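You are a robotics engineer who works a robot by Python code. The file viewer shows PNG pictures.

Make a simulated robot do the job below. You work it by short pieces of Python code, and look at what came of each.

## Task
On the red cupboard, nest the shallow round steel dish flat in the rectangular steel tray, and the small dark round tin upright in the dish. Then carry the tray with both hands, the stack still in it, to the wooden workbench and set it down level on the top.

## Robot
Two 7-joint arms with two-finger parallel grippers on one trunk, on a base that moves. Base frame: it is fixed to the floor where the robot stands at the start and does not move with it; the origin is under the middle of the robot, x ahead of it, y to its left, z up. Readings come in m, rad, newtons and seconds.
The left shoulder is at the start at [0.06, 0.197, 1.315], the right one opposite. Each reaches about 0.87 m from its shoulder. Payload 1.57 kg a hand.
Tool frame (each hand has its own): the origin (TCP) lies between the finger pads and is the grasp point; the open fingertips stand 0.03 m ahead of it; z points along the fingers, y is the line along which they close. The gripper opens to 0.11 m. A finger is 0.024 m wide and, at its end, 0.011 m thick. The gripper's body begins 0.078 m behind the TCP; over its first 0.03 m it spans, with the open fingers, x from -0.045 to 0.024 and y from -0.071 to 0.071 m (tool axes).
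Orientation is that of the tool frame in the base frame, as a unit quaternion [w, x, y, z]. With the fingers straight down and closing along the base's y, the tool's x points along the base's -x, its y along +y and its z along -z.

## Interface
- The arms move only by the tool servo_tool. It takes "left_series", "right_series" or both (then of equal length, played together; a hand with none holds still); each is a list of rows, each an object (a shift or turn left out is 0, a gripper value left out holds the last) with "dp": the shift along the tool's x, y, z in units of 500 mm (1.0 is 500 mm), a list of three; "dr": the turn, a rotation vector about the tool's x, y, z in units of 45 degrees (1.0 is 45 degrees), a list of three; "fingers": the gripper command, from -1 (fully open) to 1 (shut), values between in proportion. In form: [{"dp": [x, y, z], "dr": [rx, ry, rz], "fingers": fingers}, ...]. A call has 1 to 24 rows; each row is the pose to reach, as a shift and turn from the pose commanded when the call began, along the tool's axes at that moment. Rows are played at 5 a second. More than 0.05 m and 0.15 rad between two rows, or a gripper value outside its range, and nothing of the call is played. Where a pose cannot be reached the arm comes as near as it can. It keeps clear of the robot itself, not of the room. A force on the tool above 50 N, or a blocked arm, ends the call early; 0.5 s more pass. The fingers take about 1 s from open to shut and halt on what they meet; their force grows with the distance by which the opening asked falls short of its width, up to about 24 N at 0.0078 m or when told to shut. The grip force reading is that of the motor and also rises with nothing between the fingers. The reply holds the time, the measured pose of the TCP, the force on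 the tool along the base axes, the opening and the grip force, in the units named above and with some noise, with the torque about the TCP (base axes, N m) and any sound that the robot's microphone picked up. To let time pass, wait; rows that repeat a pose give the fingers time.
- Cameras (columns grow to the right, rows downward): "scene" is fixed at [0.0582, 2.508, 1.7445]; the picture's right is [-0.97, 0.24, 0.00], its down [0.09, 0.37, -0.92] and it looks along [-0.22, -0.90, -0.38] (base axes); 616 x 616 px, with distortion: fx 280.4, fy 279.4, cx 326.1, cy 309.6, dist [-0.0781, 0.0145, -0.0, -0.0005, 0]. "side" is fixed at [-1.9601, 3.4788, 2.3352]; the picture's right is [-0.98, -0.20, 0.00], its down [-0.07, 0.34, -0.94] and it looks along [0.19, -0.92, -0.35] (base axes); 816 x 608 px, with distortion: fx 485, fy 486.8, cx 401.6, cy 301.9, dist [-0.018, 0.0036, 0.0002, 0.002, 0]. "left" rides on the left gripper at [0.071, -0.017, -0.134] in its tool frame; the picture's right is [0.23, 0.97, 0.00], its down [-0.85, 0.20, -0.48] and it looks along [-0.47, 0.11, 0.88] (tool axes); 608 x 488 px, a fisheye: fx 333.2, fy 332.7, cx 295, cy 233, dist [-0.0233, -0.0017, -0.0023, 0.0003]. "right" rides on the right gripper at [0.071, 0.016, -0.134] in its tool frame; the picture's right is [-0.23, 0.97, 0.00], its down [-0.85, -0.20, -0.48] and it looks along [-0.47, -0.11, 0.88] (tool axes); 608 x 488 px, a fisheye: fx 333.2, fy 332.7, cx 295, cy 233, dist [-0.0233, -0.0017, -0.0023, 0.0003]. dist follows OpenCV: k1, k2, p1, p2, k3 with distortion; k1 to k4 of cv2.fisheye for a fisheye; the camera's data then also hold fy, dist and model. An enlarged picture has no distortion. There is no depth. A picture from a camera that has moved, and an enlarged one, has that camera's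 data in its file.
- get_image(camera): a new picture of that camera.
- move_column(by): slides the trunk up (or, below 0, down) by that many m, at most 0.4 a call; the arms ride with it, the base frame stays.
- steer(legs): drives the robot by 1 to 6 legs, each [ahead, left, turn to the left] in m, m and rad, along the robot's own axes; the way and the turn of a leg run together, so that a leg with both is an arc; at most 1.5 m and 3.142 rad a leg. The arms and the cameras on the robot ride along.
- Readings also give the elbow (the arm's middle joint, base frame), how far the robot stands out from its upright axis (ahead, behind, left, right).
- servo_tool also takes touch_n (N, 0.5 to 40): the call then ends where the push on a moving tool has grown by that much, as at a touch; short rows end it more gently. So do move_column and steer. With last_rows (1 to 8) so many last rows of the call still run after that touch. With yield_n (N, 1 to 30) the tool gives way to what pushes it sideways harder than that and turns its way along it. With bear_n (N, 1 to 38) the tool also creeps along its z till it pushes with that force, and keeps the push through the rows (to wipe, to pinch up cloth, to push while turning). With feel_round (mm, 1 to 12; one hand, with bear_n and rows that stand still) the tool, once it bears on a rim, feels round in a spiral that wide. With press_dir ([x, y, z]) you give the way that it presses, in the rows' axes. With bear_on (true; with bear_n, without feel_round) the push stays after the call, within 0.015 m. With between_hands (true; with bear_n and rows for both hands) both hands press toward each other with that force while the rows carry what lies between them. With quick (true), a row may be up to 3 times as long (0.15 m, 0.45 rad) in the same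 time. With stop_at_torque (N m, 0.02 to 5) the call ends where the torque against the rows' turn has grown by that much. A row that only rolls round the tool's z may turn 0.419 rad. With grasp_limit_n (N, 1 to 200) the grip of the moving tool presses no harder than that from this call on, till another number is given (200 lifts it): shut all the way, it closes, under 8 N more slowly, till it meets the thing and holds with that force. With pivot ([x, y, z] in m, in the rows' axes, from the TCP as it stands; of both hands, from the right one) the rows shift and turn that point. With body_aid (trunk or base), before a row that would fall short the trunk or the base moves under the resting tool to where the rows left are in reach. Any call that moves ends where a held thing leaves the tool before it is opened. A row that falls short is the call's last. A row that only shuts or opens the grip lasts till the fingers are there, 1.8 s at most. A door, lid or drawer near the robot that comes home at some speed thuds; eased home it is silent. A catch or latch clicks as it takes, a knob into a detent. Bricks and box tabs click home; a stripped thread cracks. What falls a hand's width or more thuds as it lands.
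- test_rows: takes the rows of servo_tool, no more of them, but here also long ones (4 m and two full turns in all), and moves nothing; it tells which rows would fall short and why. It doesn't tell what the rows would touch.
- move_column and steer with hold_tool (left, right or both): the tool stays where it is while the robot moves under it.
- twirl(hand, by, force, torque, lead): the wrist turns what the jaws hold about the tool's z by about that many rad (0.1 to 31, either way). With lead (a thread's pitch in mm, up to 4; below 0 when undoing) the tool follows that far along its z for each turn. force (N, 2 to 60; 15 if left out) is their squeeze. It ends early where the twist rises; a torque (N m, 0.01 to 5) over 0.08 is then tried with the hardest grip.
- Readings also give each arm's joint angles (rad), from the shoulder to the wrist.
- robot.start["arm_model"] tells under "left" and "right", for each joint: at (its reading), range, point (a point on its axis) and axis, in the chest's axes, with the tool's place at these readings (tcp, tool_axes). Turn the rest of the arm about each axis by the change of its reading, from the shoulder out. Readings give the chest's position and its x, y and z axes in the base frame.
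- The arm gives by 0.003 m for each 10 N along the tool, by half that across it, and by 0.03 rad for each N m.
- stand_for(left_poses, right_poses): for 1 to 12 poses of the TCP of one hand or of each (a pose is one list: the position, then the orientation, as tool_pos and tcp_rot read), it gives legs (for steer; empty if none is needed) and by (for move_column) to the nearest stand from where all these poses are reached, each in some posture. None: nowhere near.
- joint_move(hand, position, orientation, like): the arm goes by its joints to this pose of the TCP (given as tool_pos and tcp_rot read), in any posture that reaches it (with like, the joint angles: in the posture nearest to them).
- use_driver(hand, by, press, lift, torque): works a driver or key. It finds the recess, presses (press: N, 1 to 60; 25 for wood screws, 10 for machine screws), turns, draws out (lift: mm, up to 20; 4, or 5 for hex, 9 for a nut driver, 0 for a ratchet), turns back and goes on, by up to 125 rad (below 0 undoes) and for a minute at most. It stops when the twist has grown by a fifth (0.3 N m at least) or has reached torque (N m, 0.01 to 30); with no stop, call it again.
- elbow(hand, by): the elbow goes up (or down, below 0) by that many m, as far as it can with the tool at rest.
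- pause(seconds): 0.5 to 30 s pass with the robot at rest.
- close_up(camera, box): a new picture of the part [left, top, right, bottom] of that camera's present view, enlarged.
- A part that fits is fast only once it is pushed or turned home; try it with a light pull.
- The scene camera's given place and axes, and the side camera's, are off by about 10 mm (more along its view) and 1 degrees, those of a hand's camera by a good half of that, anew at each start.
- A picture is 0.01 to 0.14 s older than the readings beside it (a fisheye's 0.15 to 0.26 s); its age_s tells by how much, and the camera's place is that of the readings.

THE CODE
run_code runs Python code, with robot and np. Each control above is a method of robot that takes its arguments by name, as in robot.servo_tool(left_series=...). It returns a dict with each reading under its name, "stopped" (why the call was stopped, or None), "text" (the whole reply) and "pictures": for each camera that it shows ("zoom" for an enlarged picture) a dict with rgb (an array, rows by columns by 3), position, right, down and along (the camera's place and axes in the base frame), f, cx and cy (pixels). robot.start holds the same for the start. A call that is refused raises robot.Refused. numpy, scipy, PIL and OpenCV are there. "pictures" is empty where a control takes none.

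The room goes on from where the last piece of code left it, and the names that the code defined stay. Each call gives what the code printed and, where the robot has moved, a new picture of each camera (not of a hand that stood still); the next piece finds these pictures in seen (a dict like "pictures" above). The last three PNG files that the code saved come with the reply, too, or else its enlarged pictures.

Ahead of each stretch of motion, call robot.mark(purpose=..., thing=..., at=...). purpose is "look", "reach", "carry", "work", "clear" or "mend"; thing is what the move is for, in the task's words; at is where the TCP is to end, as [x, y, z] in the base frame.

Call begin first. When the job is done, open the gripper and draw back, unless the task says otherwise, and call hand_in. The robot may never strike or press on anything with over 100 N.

Request:
begin()

```text
The code runs in /workdir/runs/start0.
clock: 0.0
left_tool_pos: [0.393, 0.4938, 1.2073]
left_tcp_rot: [-0.001, -0.001, 1.0, -0.001]
left_contact_force: [0.5, -0.2, -0.8]
left_torque: [0.0, -0.01, 0.02]
left_grip_width: 0.11
left_gripper_force: 0.1
left_joint angles: [0.752, 0.422, 0.03, 1.695, -0.014, 1.023, -0.719]
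left_elbow: [0.1771, 0.3073, 1.5844]
right_tool_pos: [0.3114, 0.0324, 1.2072]
right_tcp_rot: [0.0, 0.001, 1.0, -0.001]
right_contact_force: [0.8, -0.8, 0.5]
right_torque: [0.01, 0.02, 0.03]
right_grip_width: 0.1102
right_gripper_force: 0.0
right_joint angles: [-0.387, 0.134, 0.375, 2.126, -0.063, 0.89, 0.799]
right_elbow: [0.1232, -0.1587, 1.6165]
trunk travel left (down, up): [-0.81, 0.18]
robot x, y, heading: [0.0014, -0.0009, -0.0]
stands out: [0.446, 0.29, 0.565, 0.282]
chest position: [0.0012, 0.0019, 1.3133]
chest axes: [[1.0, 0.0, -0.0015], [0.0, 1.0, -0.0017], [0.0015, 0.0017, 1.0]]
at 0 s; pictures: scene, right, left, side
```

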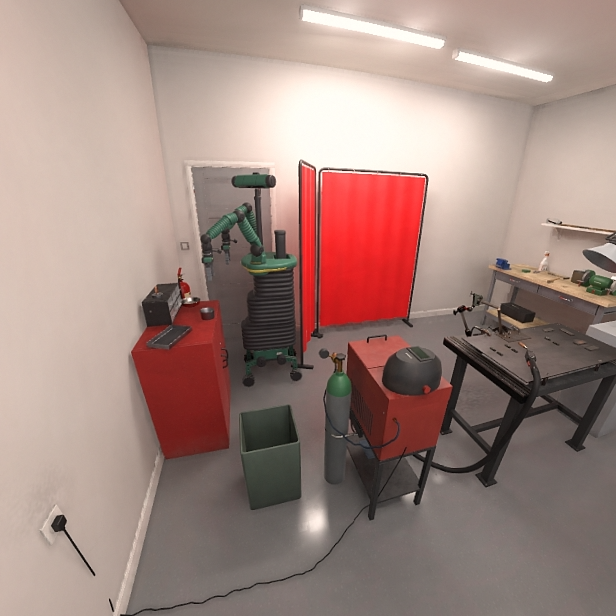

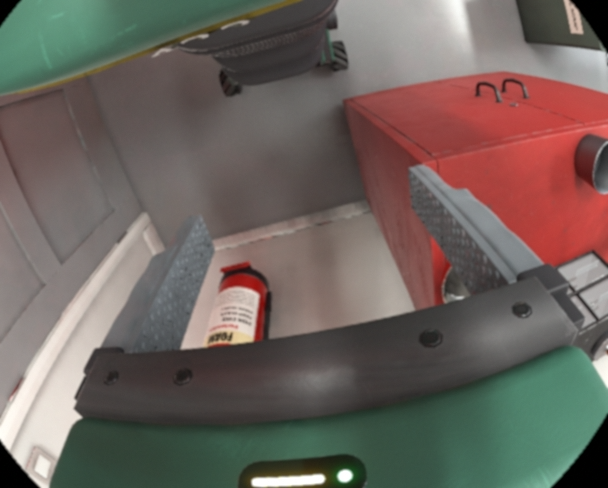

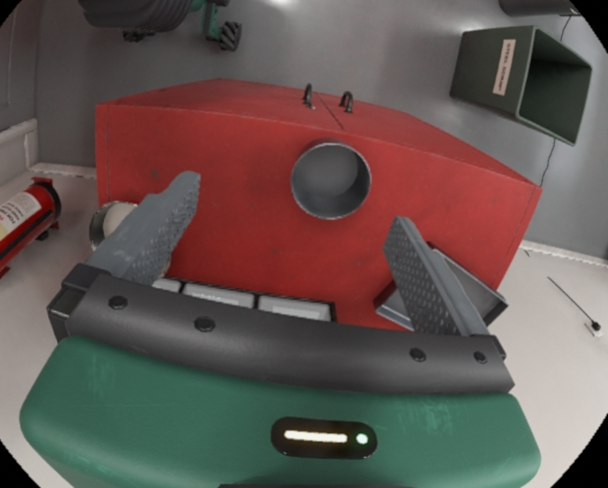

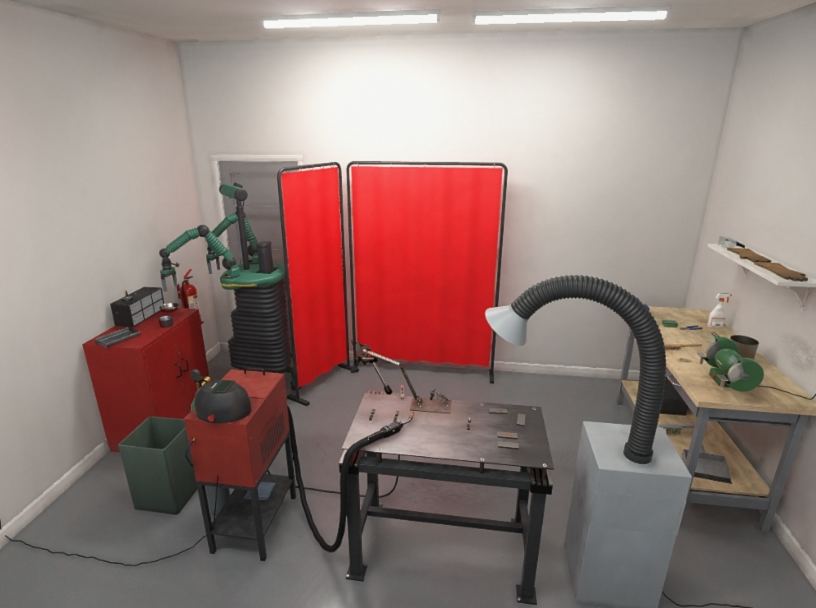

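```python
import numpy as np, cv2
from PIL import Image
print(robot.start.keys())
for k,v in robot.start['pictures'].items():
    print(k,{a:(b if a!='rgb' else b.shape) for a,b in v.items()})
print(robot.start['arm_model'])
Z={}
def zoom(cam,box,name=None):
    r=robot.close_up(camera=cam,box=box)
    p=r['pictures']['zoom']
    if name:
        Z[name]=p
        Image.fromarray(p['rgb']).save(name+'.png')
    print(name,{a:(b if a!='rgb' else b.shape) for a,b in p.items()})
    return p
zoom('scene',[125,262,235,372],'sc1')
zoom('side',[80,260,210,370],'si1')
```

```text
dict_keys(['stopped', 'text', 'clock', 'left_tool_pos', 'left_tcp_rot', 'left_contact_force', 'left_torque', 'left_grip_width', 'left_gripper_force', 'left_joint angles', 'left_elbow', 'right_tool_pos', 'right_tcp_rot', 'right_contact_force', 'right_torque', 'right_grip_width', 'right_gripper_force', 'right_joint angles', 'right_elbow', 'trunk travel left (down, up)', 'robot x, y, heading', 'stands out', 'chest position', 'chest axes', 'pictures', 'arm_model'])
scene {'position': array([0.0582, 2.508 , 1.7445]), 'right': array([-0.9711,  0.2387,  0.    ]), 'down': array([ 0.0909,  0.3698, -0.9246]), 'along': array([-0.2207, -0.8979, -0.3809]), 'f': 280.4, 'cx': 326.1, 'cy': 309.6, 'fy': 279.4, 'dist': array([-0.0781,  0.0145, -0.    , -0.0005,  0.    ]), 'model': 'radial', 'age_s': 0.109, 'rgb': (616, 616, 3)}
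right {'position': array([0.2389, 0.0499, 1.3405]), 'right': array([ 0.226 ,  0.9742, -0.0029]), 'down': array([ 0.8562, -0.1972,  0.4775]), 'along': array([ 0.4647, -0.1103, -0.8786]), 'f': 333.2, 'cx': 295.0, 'cy': 233.0, 'fy': 332.7, 'dist': array([-0.0233, -0.0017, -0.0023,  0.0003]), 'model': 'fisheye', 'age_s': 0.248, 'rgb': (488, 608, 3)}
left {'position': array([0.3228, 0.477 , 1.3419]), 'right': array([-2.278e-01,  9.737e-01, -6.000e-04]), 'down': array([0.8556, 0.2004, 0.4774]), 'along': array([ 0.465 ,  0.1082, -0.8787]), 'f': 333.2, 'cx': 295.0, 'cy': 233.0, 'fy': 332.7, 'dist': array([-0.0233, -0.0017, -0.0023,  0.0003]), 'model': 'fisheye', 'age_s': 0.242, 'rgb': (488, 608, 3)}
side {'position': array([-1.9601,  3.4788,  2.3352]), 'right': array([-0.9797, -0.2007,  0.    ]), 'down': array([-0.0707,  0.345 , -0.9359]), 'along': array([ 0.1878, -0.9169, -0.3522]), 'f': 485.0, 'cx': 401.6, 'cy': 301.9, 'fy': 486.8, 'dist': array([-0.018 ,  0.0036,  0.0002,  0.002 ,  0.    ]), 'model': 'radial', 'age_s': 0.09, 'rgb': (608, 816, 3)}
{'left': {'at': [0.75241, 0.42289, 0.02932, 1.69541, -0.01431, 1.02259, -0.71838], 'range': [[-2.25147, 2.25147], [-0.31416, 2.70526], [-2.56563, 2.56563], [0.03491, 2.56563], [-2.86234, 2.86234], [-2.00713, 2.00713], [-3.00197, 3.00197]], 'point': [[0.0581, 0.1951, -0.0986], [0.058, 0.1949, 0.0014], [0.0858, 0.2209, 0.0865], [0.175, 0.3029, 0.2705], [0.2522, 0.3711, 0.2495], [0.3876, 0.4896, 0.1404], [0.3878, 0.4897, 0.0704]], 'axis': [[-0.0015, -0.0017, 1.0], [-0.6835, 0.73, 0.0002], [-0.2982, -0.2789, -0.9128], [-0.6636, 0.748, -0.0117], [-0.6436, -0.5629, 0.5185], [-0.6581, 0.7529, 0.0005], [-0.0021, -0.0025, 1.0]], 'slides': [False, False, False, False, False, False, False], 'tcp': [0.3881, 0.4902, -0.1026], 'tool_axes': [[-1.0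, 0.0, -0.0021], [0.0, 1.0, 0.0025], [0.0021, 0.0025, -1.0]]}, 'right': {'at': [-0.38764, 0.13422, 0.37542, 2.12599, -0.06318, 0.89082, 0.79954], 'range': [[-2.25147, 2.25147], [-0.31416, 2.70526], [-2.56563, 2.56563], [0.03491, 2.56563], [-2.86234, 2.86234], [-2.00713, 2.00713], [-3.00197, 3.00197]], 'point': [[0.0581, -0.1993, -0.0993], [0.058, -0.1995, 0.0007], [0.0694, -0.1949, 0.0931], [0.1214, -0.1599, 0.3043], [0.1922, -0.0902, 0.2699], [0.3065, 0.0274, 0.1381], [0.3067, 0.0276, 0.0681]], 'axis': [[0.0015, 0.0017, -1.0], [-0.378, 0.9258, 0.001], [0.1223, 0.0488, 0.9913], [-0.6882, 0.7239, 0.0492], [0.5433, 0.5591, -0.6263], [-0.7171, 0.697, 0.0001], [0.0021, 0.0023, -1.0]], 'slides': [False, False, False, False, False, False, False], 'tcp': [0.307, 0.028, -0.1049], 'tool_axes': [[-1.0, -0.0001, -0.0021], [-0.0001, 1.0, 0.0023], [0.0021, 0.0023, -1.0]]}}
sc1 {'position': array([0.0582, 2.508 , 1.7445]), 'right': array([-0.9711,  0.2387,  0.    ]), 'down': array([ 0.0909,  0.3698, -0.9246]), 'along': array([-0.2207, -0.8979, -0.3809]), 'f': 1464.0, 'cx': 1095.3, 'cy': 267.2, 'age_s': 0.109, 'rgb': (616, 616, 3)}
si1 {'position': array([-1.9601,  3.4788,  2.3352]), 'right': array([-0.9797, -0.2007,  0.    ]), 'down': array([-0.0707,  0.345 , -0.9359]), 'along': array([ 0.1878, -0.9169, -0.3522]), 'f': 2653.7, 'cx': 1825.0, 'cy': 230.8, 'age_s': 0.09, 'rgb': (606, 816, 3)}
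at 0 s; pictures: sc1.png, si1.png
```

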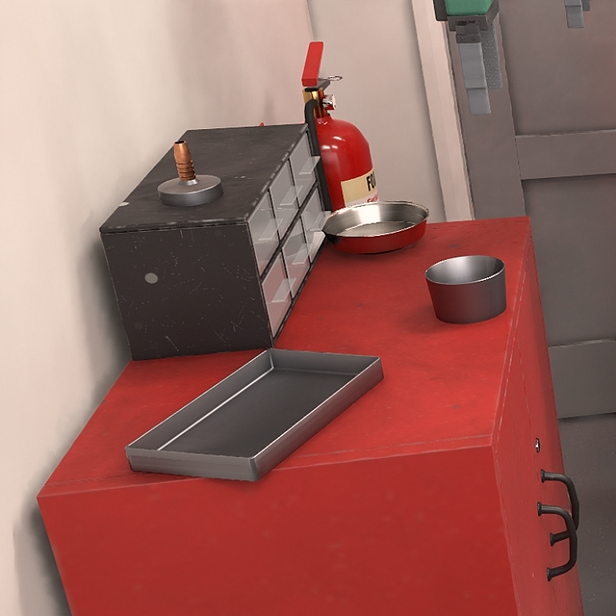

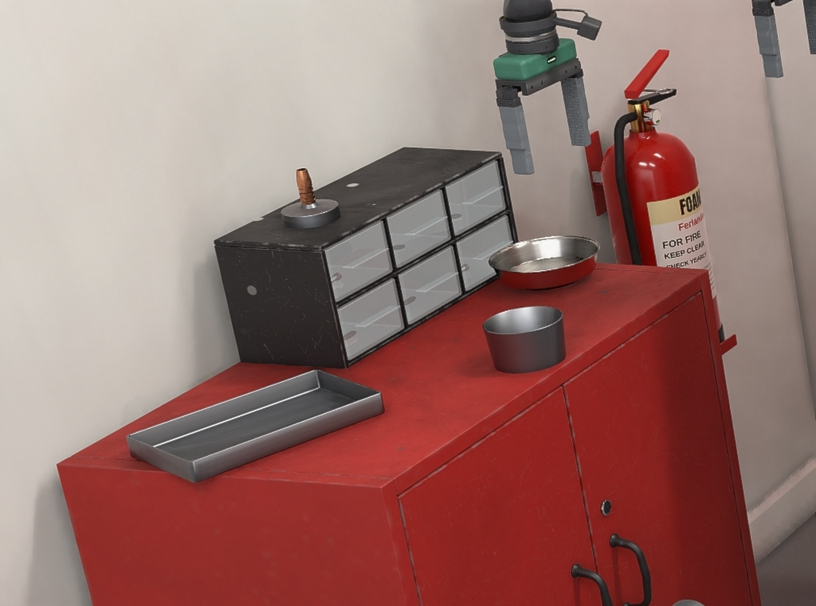

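```python
from scipy.spatial.transform import Rotation as Rot
from scipy.optimize import least_squares
np.set_printoptions(precision=4,suppress=True,linewidth=150)
def ray(p,uv):
    uv=np.array(uv,float).reshape(-1,1,2)
    K=np.array([[p['f'],0,p['cx']],[0,p.get('fy',p['f']),p['cy']],[0,0,1]])
    m=p.get('model')
    if m=='fisheye': n=cv2.fisheye.undistortPoints(uv,K,np.array(p['dist'],float))
    elif m=='radial': n=cv2.undistortPointsIter(uv,K,np.array(p['dist'],float),None,None,(3,100,1e-9))
    else: n=cv2.undistortPoints(uv,K,None)
    n=n.reshape(-1,2)
    d=n[:,:1]*p['right']+n[:,1:]*p['down']+p['along']
    d/=np.linalg.norm(d,axis=1,keepdims=True)
    return d if len(d)>1 else d[0]
def proj(p,X):
    X=np.array(X,float).reshape(-1,3)-p['position']
    c=np.stack([X@p['right'],X@p['down'],X@p['along']],1)
    K=np.array([[p['f'],0,p['cx']],[0,p.get('fy',p['f']),p['cy']],[0,0,1]])
    m=p.get('model')
    if m=='fisheye':
        r=np.hypot(c[:,0],c[:,1]);th=np.arctan2(r,c[:,2]);k=p['dist']
        td=th*(1+k[0]*th**2+k[1]*th**4+k[2]*th**6+k[3]*th**8)
        s=td/np.maximum(r,1e-12)
        uv=np.stack([K[0,0]*c[:,0]*s+K[0,2],K[1,1]*c[:,1]*s+K[1,2]],1)
    else:
        uv=cv2.projectPoints(c.reshape(-1,1,3),np.zeros(3),np.zeros(3),K,np.array(p['dist'],float) if m=='radial' else None)[0].reshape(-1,2)
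    return uv if len(uv)>1 else uv[0]
def tri(*obs):
    A=np.zeros((3,3));b=np.zeros(3);L=[]
    for p,uv in obs:
        d=ray(p,uv);M=np.eye(3)-np.outer(d,d);A+=M;b+=M@p['position'];L.append((M,p['position']))
    X=np.linalg.solve(A,b)
    return X,[round(float(np.linalg.norm(M@(X-o))),4) for M,o in L]
def onz(p,uv,z):
    d=np.atleast_2d(ray(p,uv));t=(z-p['position'][2])/d[:,2]
    X=p['position']+d*t[:,None]
    return X if len(X)>1 else X[0]
S0=robot.start['pictures']
sc,si=Z['sc1'],Z['si1']
for n,a,b in [('cup front-left',(492,446),(384,487)),('cup back-left',(37,496),(57,465)),('cup front-right',(529,216),(707,270)),
 ('tray A',(127,448),(128,437)),('tray B',(253,459),(193,461)),('tray C',(381,357),(382,392)),('tray D',(271,349),(316,370)),
 ('box top FL',(247,221),(321,248)),('box top BL',(100,230),(215,243)),('box bot FL',(273,347),(346,367)),('box top FR',(307,124),(501,153)),
 ('tin',(465,270),(524,320)),('dish',(376,218),(544,254))]:
    print(n,*tri((sc,a),(si,b)))
zoom('scene',[190,200,270,290],'sc2')
zoom('side',[145,220,245,300],'si2')
zoom('left',[260,110,400,240],'l1')
```

```text
cup front-left [0.3738 0.9354 0.9053] [0.0202, 0.0202]
cup back-left [0.8172 0.9636 0.9131] [0.0268, 0.0268]
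cup front-right [0.4018 0.2173 0.9207] [0.0266, 0.0266]
tray A [0.7354 0.9321 0.9437] [0.0256, 0.0256]
tray B [0.6036 0.9747 0.9394] [0.0224, 0.0224]
tray C [0.5157 0.7531 0.9445] [0.0236, 0.0236]
tray D [0.6447 0.7154 0.9504] [0.0256, 0.0256]
box top FL [0.6553 0.6562 1.0981] [0.0239, 0.0239]
box top BL [0.8076 0.6684 1.1016] [0.0273, 0.0273]
box bot FL [0.6661 0.6415 0.9212] [0.0256, 0.0256]
box top FR [0.6701 0.2757 1.1061] [0.0279, 0.0279]
tin [0.4402 0.5656 0.976 ] [0.0238, 0.0238]
dish [0.5968 0.3122 0.9681] [0.0278, 0.0278]
sc2 {'position': array([0.0582, 2.508 , 1.7445]), 'right': array([-0.9711,  0.2387,  0.    ]), 'down': array([ 0.0909,  0.3698, -0.9246]), 'along': array([-0.2207, -0.8979, -0.3809]), 'f': 1844.8, 'cx': 954.0, 'cy': 745.5, 'age_s': 0.109, 'rgb': (616, 616, 3)}
si2 {'position': array([-1.9601,  3.4788,  2.3352]), 'right': array([-0.9797, -0.2007,  0.    ]), 'down': array([-0.0707,  0.345 , -0.9359]), 'along': array([ 0.1878, -0.9169, -0.3522]), 'f': 3656.0, 'cx': 1976.2, 'cy': 619.8, 'age_s': 0.09, 'rgb': (606, 816, 3)}
l1 {'position': array([0.3228, 0.477 , 1.3419]), 'right': array([-0.2278,  0.9737, -0.0006]), 'down': array([0.8556, 0.2004, 0.4774]), 'along': array([ 0.465 ,  0.1082, -0.8787]), 'f': 1334.2, 'cx': 147.6, 'cy': 558.9, 'age_s': 0.242, 'rgb': (608, 608, 3)}
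at 0 s; pictures: sc2.png, si2.png, l1.png
```

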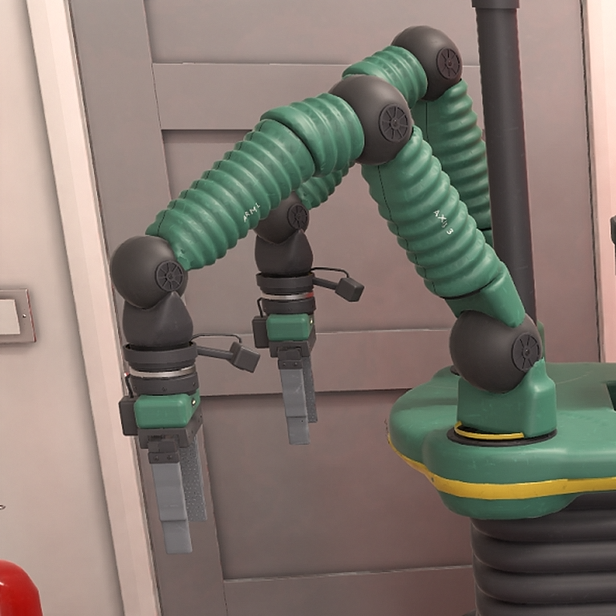

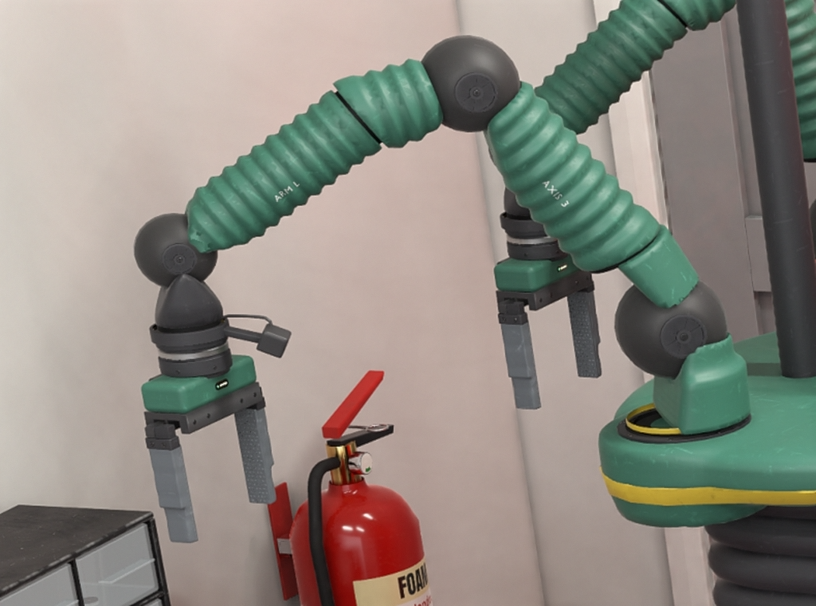

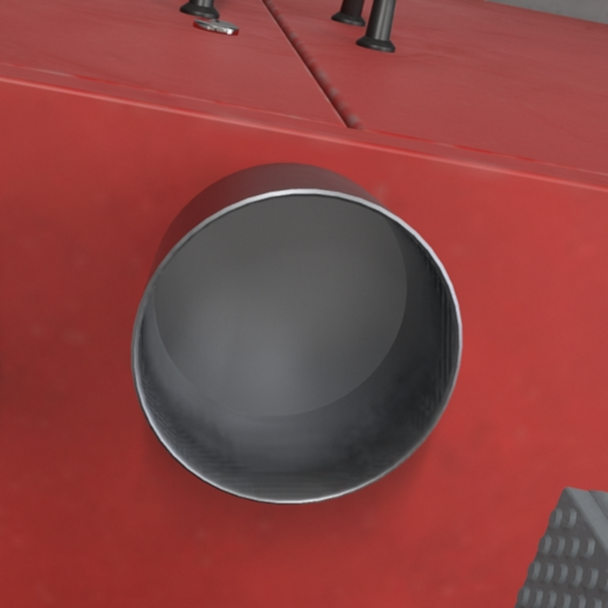

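```python
zoom('left',[360,150,560,350],'l2')
zoom('left',[60,80,260,300],'l3')
zoom('right',[400,120,608,340],'r1')
```

```text
l2 {'position': array([0.3228, 0.477 , 1.3419]), 'right': array([-0.2278,  0.9737, -0.0006]), 'down': array([0.8556, 0.2004, 0.4774]), 'along': array([ 0.465 ,  0.1082, -0.8787]), 'f': 656.8, 'cx': -130.2, 'cy': 252.3, 'age_s': 0.242, 'rgb': (608, 608, 3)}
l3 {'position': array([0.3228, 0.477 , 1.3419]), 'right': array([-0.2278,  0.9737, -0.0006]), 'down': array([0.8556, 0.2004, 0.4774]), 'along': array([ 0.465 ,  0.1082, -0.8787]), 'f': 687.3, 'cx': 673.4, 'cy': 434.3, 'age_s': 0.242, 'rgb': (608, 608, 3)}
r1 {'position': array([0.2389, 0.0499, 1.3405]), 'right': array([ 0.226 ,  0.9742, -0.0029]), 'down': array([ 0.8562, -0.1972,  0.4775]), 'along': array([ 0.4647, -0.1103, -0.8786]), 'f': 492.5, 'cx': -161.0, 'cy': 312.3, 'age_s': 0.248, 'rgb': (608, 608, 3)}
at 0 s; pictures: l2.png, l3.png, r1.png
```

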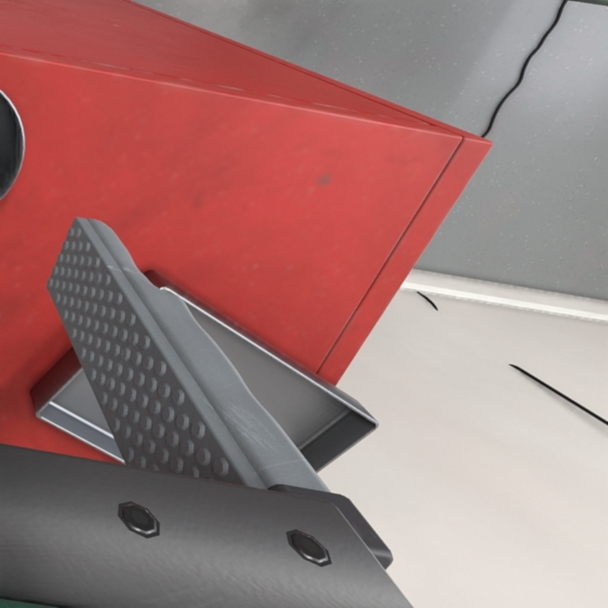

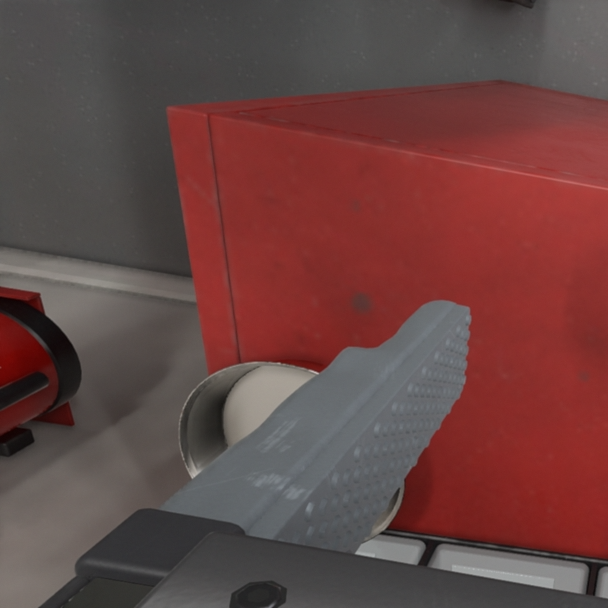

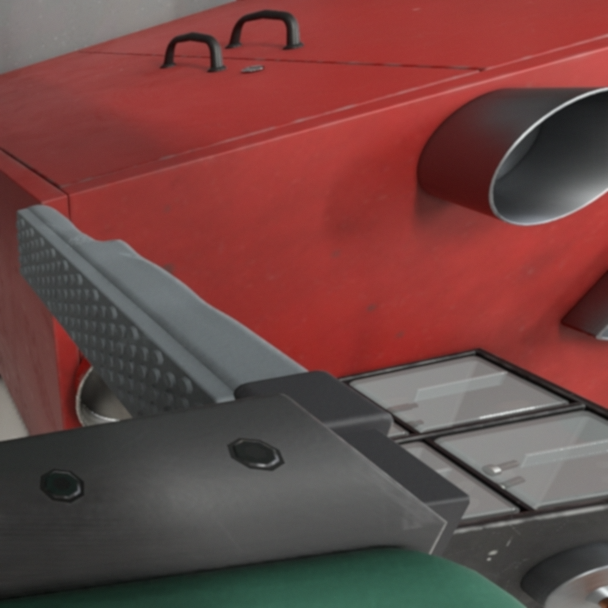

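```python
zoom('scene',[466,220,616,370],'sc3')
zoom('side',[600,270,816,540],'si3')
zoom('scene',[200,270,450,470],'sc4')
```

```text
sc3 {'position': array([0.0582, 2.508 , 1.7445]), 'right': array([-0.9711,  0.2387,  0.    ]), 'down': array([ 0.0909,  0.3698, -0.9246]), 'along': array([-0.2207, -0.8979, -0.3809]), 'f': 998.0, 'cx': -508.4, 'cy': 364.9, 'age_s': 0.109, 'rgb': (616, 616, 3)}
si3 {'position': array([-1.9601,  3.4788,  2.3352]), 'right': array([-0.9797, -0.2007,  0.    ]), 'down': array([-0.0707,  0.345 , -0.9359]), 'along': array([ 0.1878, -0.9169, -0.3522]), 'f': 1080.7, 'cx': -122.3, 'cy': 71.4, 'age_s': 0.09, 'rgb': (606, 816, 3)}
sc4 {'position': array([0.0582, 2.508 , 1.7445]), 'right': array([-0.9711,  0.2387,  0.    ]), 'down': array([ 0.0909,  0.3698, -0.9246]), 'along': array([-0.2207, -0.8979, -0.3809]), 'f': 663.2, 'cx': 310.2, 'cy': 157.4, 'age_s': 0.109, 'rgb': (616, 616, 3)}
at 0 s; pictures: sc3.png, si3.png, sc4.png
```

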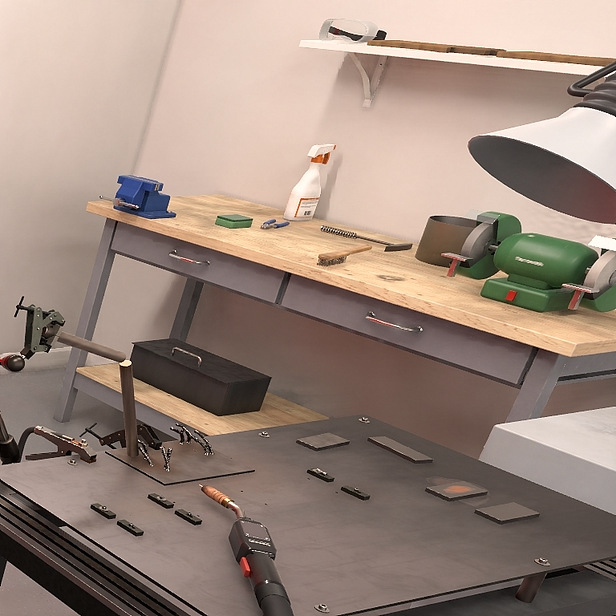

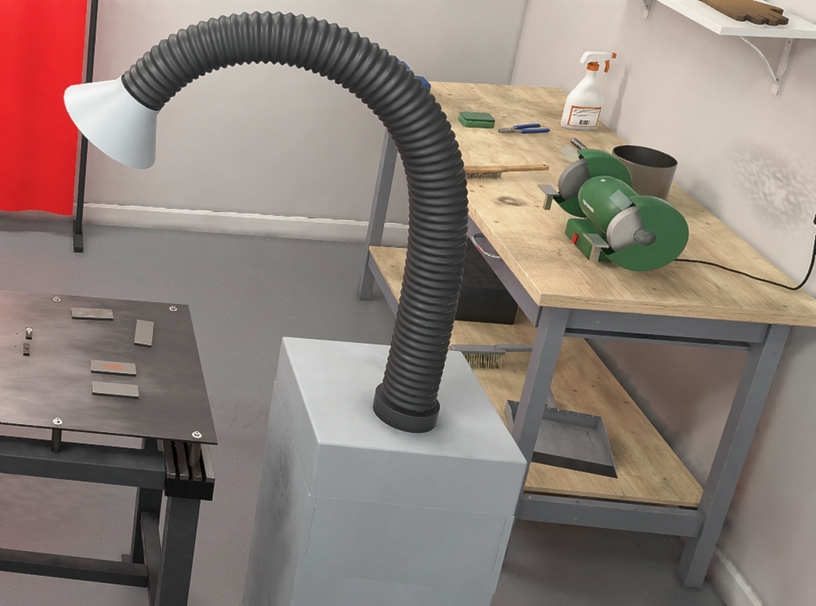

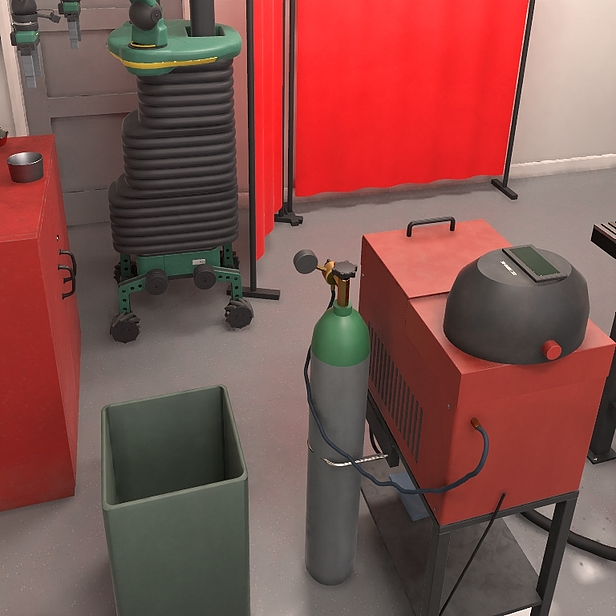

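```python
zoom('side',[180,300,420,570],'si4')
zoom('side',[320,320,580,608],'si5')
zoom('scene',[400,270,616,500],'sc5')
```

```text
si4 {'position': array([-1.9601,  3.4788,  2.3352]), 'right': array([-0.9797, -0.2007,  0.    ]), 'down': array([-0.0707,  0.345 , -0.9359]), 'along': array([ 0.1878, -0.9169, -0.3522]), 'f': 1081.0, 'cx': 637.4, 'cy': 4.1, 'age_s': 0.09, 'rgb': (606, 816, 3)}
si5 {'position': array([-1.9601,  3.4788,  2.3352]), 'right': array([-0.9797, -0.2007,  0.    ]), 'down': array([-0.0707,  0.345 , -0.9359]), 'along': array([ 0.1878, -0.9169, -0.3522]), 'f': 1015.6, 'cx': 306.9, 'cy': -37.8, 'age_s': 0.09, 'rgb': (606, 816, 3)}
sc5 {'position': array([0.0582, 2.508 , 1.7445]), 'right': array([-0.9711,  0.2387,  0.    ]), 'down': array([ 0.0909,  0.3698, -0.9246]), 'along': array([-0.2207, -0.8979, -0.3809]), 'f': 678.4, 'cx': -170.7, 'cy': 104.2, 'age_s': 0.109, 'rgb': (616, 616, 3)}
at 0 s; pictures: si4.png, si5.png, sc5.png
```

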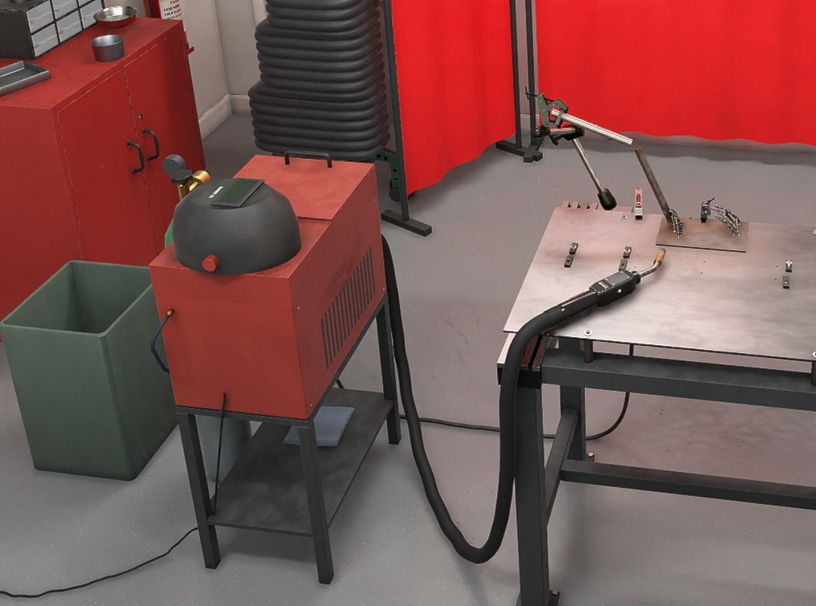

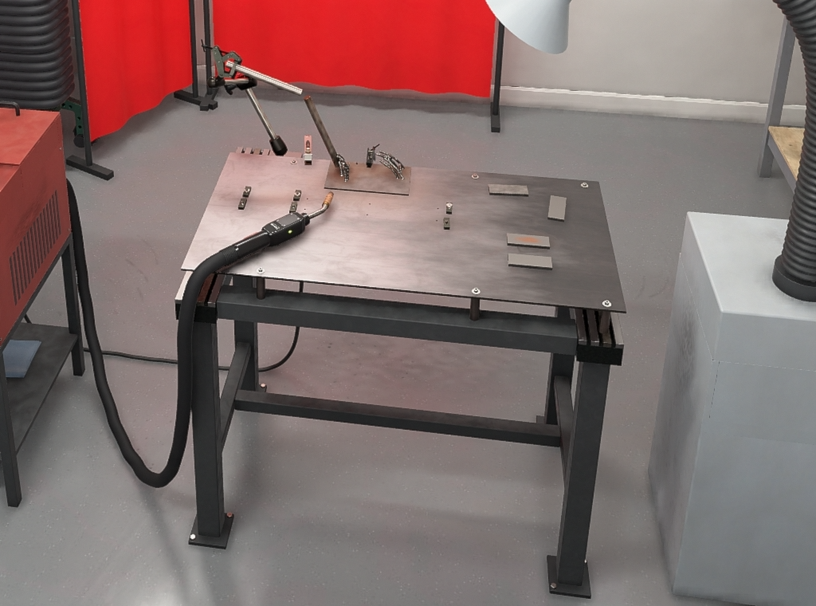

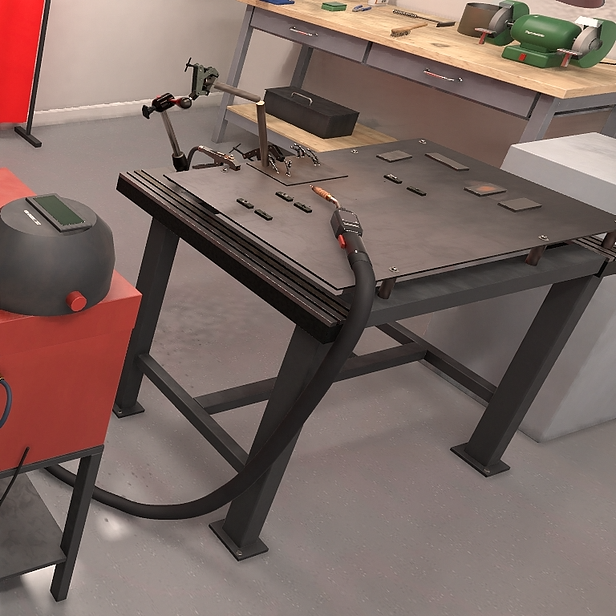

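```python
zoom('scene',[285,145,445,305],'sc6')
zoom('side',[265,140,525,330],'si6')
zoom('scene',[235,310,335,410],'sc7')
```

```text
sc6 {'position': array([0.0582, 2.508 , 1.7445]), 'right': array([-0.9711,  0.2387,  0.    ]), 'down': array([ 0.0909,  0.3698, -0.9246]), 'along': array([-0.2207, -0.8979, -0.3809]), 'f': 1031.4, 'cx': 157.6, 'cy': 633.1, 'age_s': 0.109, 'rgb': (616, 616, 3)}
si6 {'position': array([-1.9601,  3.4788,  2.3352]), 'right': array([-0.9797, -0.2007,  0.    ]), 'down': array([-0.0707,  0.345 , -0.9359]), 'along': array([ 0.1878, -0.9169, -0.3522]), 'f': 1516.8, 'cx': 429.7, 'cy': 512.3, 'age_s': 0.09, 'rgb': (606, 816, 3)}
sc7 {'position': array([0.0582, 2.508 , 1.7445]), 'right': array([-0.9711,  0.2387,  0.    ]), 'down': array([ 0.0909,  0.3698, -0.9246]), 'along': array([-0.2207, -0.8979, -0.3809]), 'f': 1690.2, 'cx': 560.0, 'cy': -2.4, 'age_s': 0.109, 'rgb': (616, 616, 3)}
at 0 s; pictures: sc6.png, si6.png, sc7.png
```

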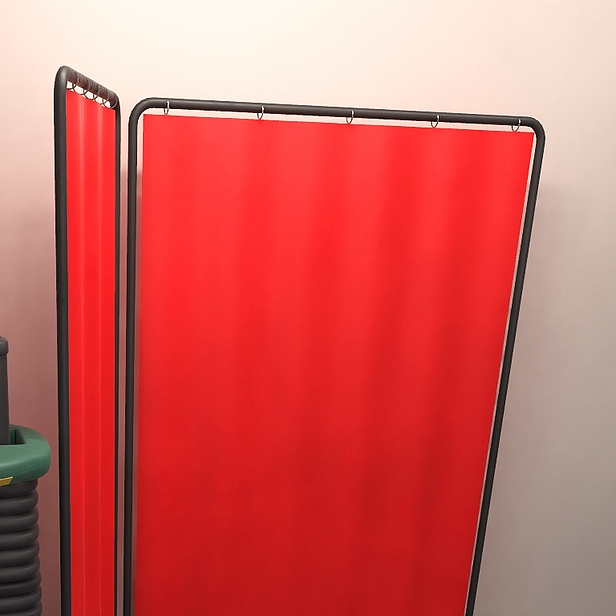

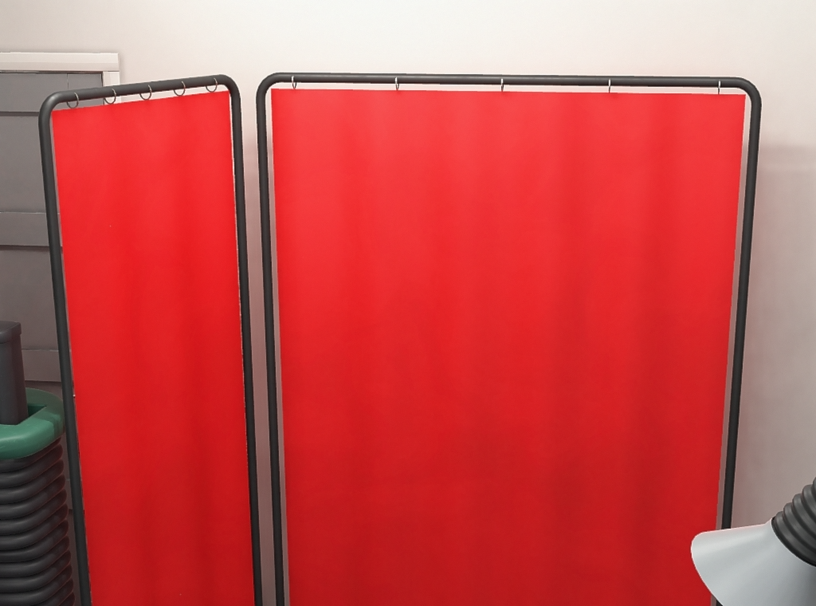

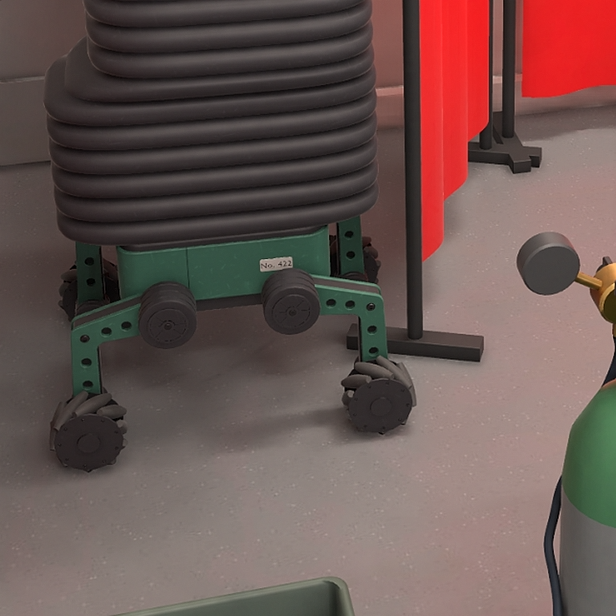

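```python
for k in S0: Z[k]=S0[k]
def camof(n):
    if n.startswith('sc'): return 'scene'
    if n.startswith('si'): return 'side'
    return 'left' if n[0]=='l' else 'right'
CAMS=['scene','side','left','right']
def corr(p,c):
    q=dict(p);R=np.stack([p['right'],p['down'],p['along']],1)
    U,_,Vt=np.linalg.svd(R);R=U@Vt
    R2=R@Rot.from_rotvec(c[:3]).as_matrix()
    q['right'],q['down'],q['along']=R2.T
    q['position']=p['position']+R@c[3:]
    return q
known=[((0.393,0.5598,1.1773),[('sc2',(180,552)),('si2',(183,542))]),
((0.393,0.4388,1.1773),[('si2',(262,503))]),
((0.3114,0.0984,1.1772),[('sc2',(299,444)),('si2',(527,408))]),
((0.3114,-0.0226,1.1772),[('si2',(590,377))]),
((0.391,0.4925,1.452),[('sc2',(148,272)),('si2',(176,253))]),
((0.1771,0.3073,1.5844),[('sc2',(367,119)),('si2',(471,83))]),
((0.0592,0.1968,1.3147),[('sc2',(493,347)),('si2',(670,324))])]
pts={
'cFL':[('sc1',(492,446)),('si1',(384,487)),('l2',(492,142))],
'cBL':[('sc1',(37,496)),('si1',(57,465))],
'cFR':[('sc1',(529,216)),('si1',(707,270)),('l3',(167,107))],
'tA':[('sc1',(126,448)),('si1',(128,437))],
'tB':[('sc1',(253,459)),('si1',(193,461)),('l2',(377,424))],
'tC':[('sc1',(381,357)),('si1',(382,392))],
'tD':[('sc1',(271,349)),('si1',(316,370)),('l2',(37,416))],
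'bTFL':[('sc1',(247,221)),('si1',(321,248))],
'bTBL':[('sc1',(100,230)),('si1',(215,243))],
'bBFL':[('sc1',(273,347)),('si1',(346,367)),('r1',(477,349))],
'bTFR':[('sc1',(307,124)),('si1',(501,153))],
'doorgap':[('si1',(564,385)),('l1',(349,127)),('r1',(482,69))],
'lock':[('sc1',(538,445)),('si1',(606,508)),('l1',(216,27)),('r1',(252,69))],
'scrTL':[('sc6',(144,114)),('si6',(272,89))],
'scrTR':[('sc6',(533,132)),('si6',(745,95))],
'scr2TL':[('sc6',(67,88)),('si6',(53,111))],
'benchNF':[('sc3',(577,344)),('si3',(541,294))],
'screw1':[('sc3',(364,419)),('si3',(173,308))],
'screw2':[('sc3',(264,434)),('si3',(57,299))],
'screw3':[('sc3',(541,561)),('si3',(58,421))],
'screw4':[('sc3',(321,608)),('si5',(261,270))],
'btn':[('sc3',(511,296)),('si3',(575,238))],
'weldTFL':[('sc4',(362,235)),('si4',(255,155))],
'weldTFR':[('sc4',(484,220)),('si4',(375,164))],
'weldTNL':[('sc4',(461,375)),('si4',(149,266))],
'knob':[('sc4',(553,351)),('si4',(209,265))],
'footR':[('sc7',(481,361)),('si4',(425,237))],
'foot3':[('sc4',(514,199)),('si5',(495,132))],
}
floorpts=['footR','foot3']
same_z=[['cFL','cBL','cFR','bBFL'],['tA','tB','tC','tD'],['scrTL','scrTR','scr2TL'],['screw1','screw2','screw3','screw4'],['weldTFL','weldTFR','weldTNL']]
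def ba():
    names=list(pts)
    X0=np.array([tri(*[(Z[a],b) for a,b in pts[n]])[0] for n in names])
    def res(x,verbose=False):
        C={c:x[6*i:6*i+6] for i,c in enumerate(CAMS)};X=x[24:].reshape(-1,3);r=[]
        cache={}
        def P(a):
            if a not in cache: cache[a]=corr(Z[a],C[camof(a)])
            return cache[a]
        for c in CAMS:
            s=1 if c in('scene','side') else 0.55
            r+=list(C[c][:3]/(0.012*s))+list(C[c][3:]/(np.array([.007,.007,.014])*s))
        for K,ob in known:
            for a,uv in ob:
                e=proj(P(a),K)-uv;r+=list(e/2.5)
                if verbose: print('known',a,e)
        for n,Xi in zip(names,X):
            es=[]
            for a,uv in pts[n]:
                e=proj(P(a),Xi)-uv;r+=list(e/1.5);es.append(np.round(e,1))
            if n in floorpts: r.append(Xi[2]/0.005)
            if verbose: print(n,Xi,*es)
        for g in same_z:
            z=np.array([X[names.index(n)][2] for n in g]);r+=list((z-z.mean())/0.002)
        return np.array(r)
    s=least_squares(res,np.r_[np.zeros(24),X0.ravel()],loss='soft_l1',x_scale=0.01)
    res(s.x,True)
    return {c:s.x[6*i:6*i+6] for i,c in enumerate(CAMS)},dict(zip(names,s.x[24:].reshape(-1,3)))
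CC,PX=ba()
print(CC)
def CZ(n): return corr(Z[n],CC[camof(n)])
```

```text
known sc2 [-2.886   2.8901]
known si2 [-0.8497  1.2136]
known si2 [-1.4236  0.8193]
known sc2 [-0.9491  1.0549]
known si2 [-1.0201  1.1205]
known si2 [-2.9167  0.3697]
known sc2 [ 1.4104 -0.2648]
known si2 [ 3.3458 -3.2613]
known sc2 [ 0.6262 -0.5883]
known si2 [ 1.0742 -1.5718]
known sc2 [ 3.3435 -1.6513]
known si2 [ 5.9772 -1.3618]
cFL [0.3657 0.9387 0.9005] [ 0.1 -1.4] [-0.6  0.5] [ 0.  -0.1]
cBL [0.8156 0.9602 0.9013] [0.1 0.4] [-0.  -0.6]
cFR [0.4044 0.1942 0.9011] [-0.3  0.3] [-0.7 -0.3] [-0.1 -0.3]
tA [0.7362 0.9252 0.931 ] [0.2 0.2] [-0.3 -0.5]
tB [0.5979 0.9753 0.9311] [ 0.7 -0.9] [-0.5  1.2] [-0.1  0.4]
tC [0.5144 0.7441 0.9315] [-0.1 -0.2] [0.1 0.3]
tD [0.6513 0.696  0.9318] [-2.   0.1] [ 0.8 -0.2] [ 0.2 -0.6]
bTFL [0.6662 0.6288 1.0782] [-0.1 -0.9] [0.1 1. ]
bTBL [0.8264 0.633  1.0777] [0.1 0.5] [-0.  -0.6]
bBFL [0.6685 0.6271 0.9029] [0.3 0.2] [0.3 1.5] [-0.   0.7]
bTFR [0.6877 0.2304 1.0798] [0.1 0.3] [-0.  -0.3]
doorgap [0.3851 0.5637 0.8756] [ 0.5 -0.7] [0.3 0.2] [-0.4 -0.2]
lock [0.3852 0.5264 0.6691] [0.1 0.4] [-0.  -0.1] [-0.3  0. ] [ 0.4 -0.2]
scrTL [-0.677  -0.7084  1.9675] [0.1 0.4] [-0.1 -0.1]
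scrTR [-1.9701 -0.7714  1.9667] [ 0.1 -0. ] [-0.1 -0.8]
scr2TL [-0.3432 -0.0071  1.9676] [-0.2 -0.6] [0.3 1.4]
benchNF [-3.1124  0.9175  0.8921] [0.  0.1] [ 0.  -0.1]
screw1 [-2.2284  1.0886  0.8511] [-0.1  0.3] [ 0.1 -0.1]
screw2 [-1.9443  1.1028  0.8509] [0. 0.] [-0. -0.]
screw3 [-1.9667  1.5761  0.8507] [0.1 0.1] [-0.1 -0.4]
screw4 [-1.4752  1.6006  0.8511] [-0.1 -0.1] [0.  0.3]
btn [-3.2761  0.6581  0.9212] [-0.1 -0.6] [-0.   0.5]
weldTFL [-0.4281  1.1312  0.9249] [-0.5  0.4] [0.6 0.6]
weldTFR [-0.7709  1.1173  0.9248] [-0.5  0. ] [0.4 0.9]
weldTNL [-0.4545  1.651   0.9228] [ 0.8 -0.7] [-1.2 -0.9]
knob [-0.6245  1.6675  0.9582] [0.  0.6] [ 0.2 -0.8]
footR [-0.4274  0.0717  0.0013] [-0.2  0.3] [ 0.6 -0.2]
foot3 [-2.0026 -0.651  -0.0006] [0.3 0. ] [-0.2 -0.3]
{'scene': array([-0.01  ,  0.0039, -0.0208,  0.004 , -0.0054, -0.0082]), 'side': array([ 0.002 ,  0.0035,  0.0043,  0.0027, -0.001 , -0.0157]), 'left': array([ 0.005 , -0.0014,  0.0036,  0.002 , -0.003 , -0.0053]), 'right': array([-0.0028, -0.0029,  0.0047, -0.0014,  0.0016,  0.0063])}
at 0 s; pictures: none, as the robot has not moved
```

```python
zoom('scene',[176,286,222,332],'sc8')
zoom('side',[150,294,194,332],'si8')
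zoom('side',[92,318,146,358],'si9')
```

```text
sc8 {'position': array([0.0582, 2.508 , 1.7445]), 'right': array([-0.9711,  0.2387,  0.    ]), 'down': array([ 0.0909,  0.3698, -0.9246]), 'along': array([-0.2207, -0.8979, -0.3809]), 'f': 3573.4, 'cx': 1955.9, 'cy': 315.8, 'age_s': 0.109, 'rgb': (616, 616, 3)}
si8 {'position': array([-1.9601,  3.4788,  2.3352]), 'right': array([-0.9797, -0.2007,  0.    ]), 'down': array([-0.0707,  0.345 , -0.9359]), 'along': array([ 0.1878, -0.9169, -0.3522]), 'f': 7519.8, 'cx': 3992.6, 'cy': 130.6, 'age_s': 0.09, 'rgb': (606, 816, 3)}
si9 {'position': array([-1.9601,  3.4788,  2.3352]), 'right': array([-0.9797, -0.2007,  0.    ]), 'down': array([-0.0707,  0.345 , -0.9359]), 'along': array([ 0.1878, -0.9169, -0.3522]), 'f': 7140.4, 'cx': 4608.9, 'cy': -231.2, 'age_s': 0.09, 'rgb': (606, 816, 3)}
at 0 s; pictures: sc8.png, si8.png, si9.png
```

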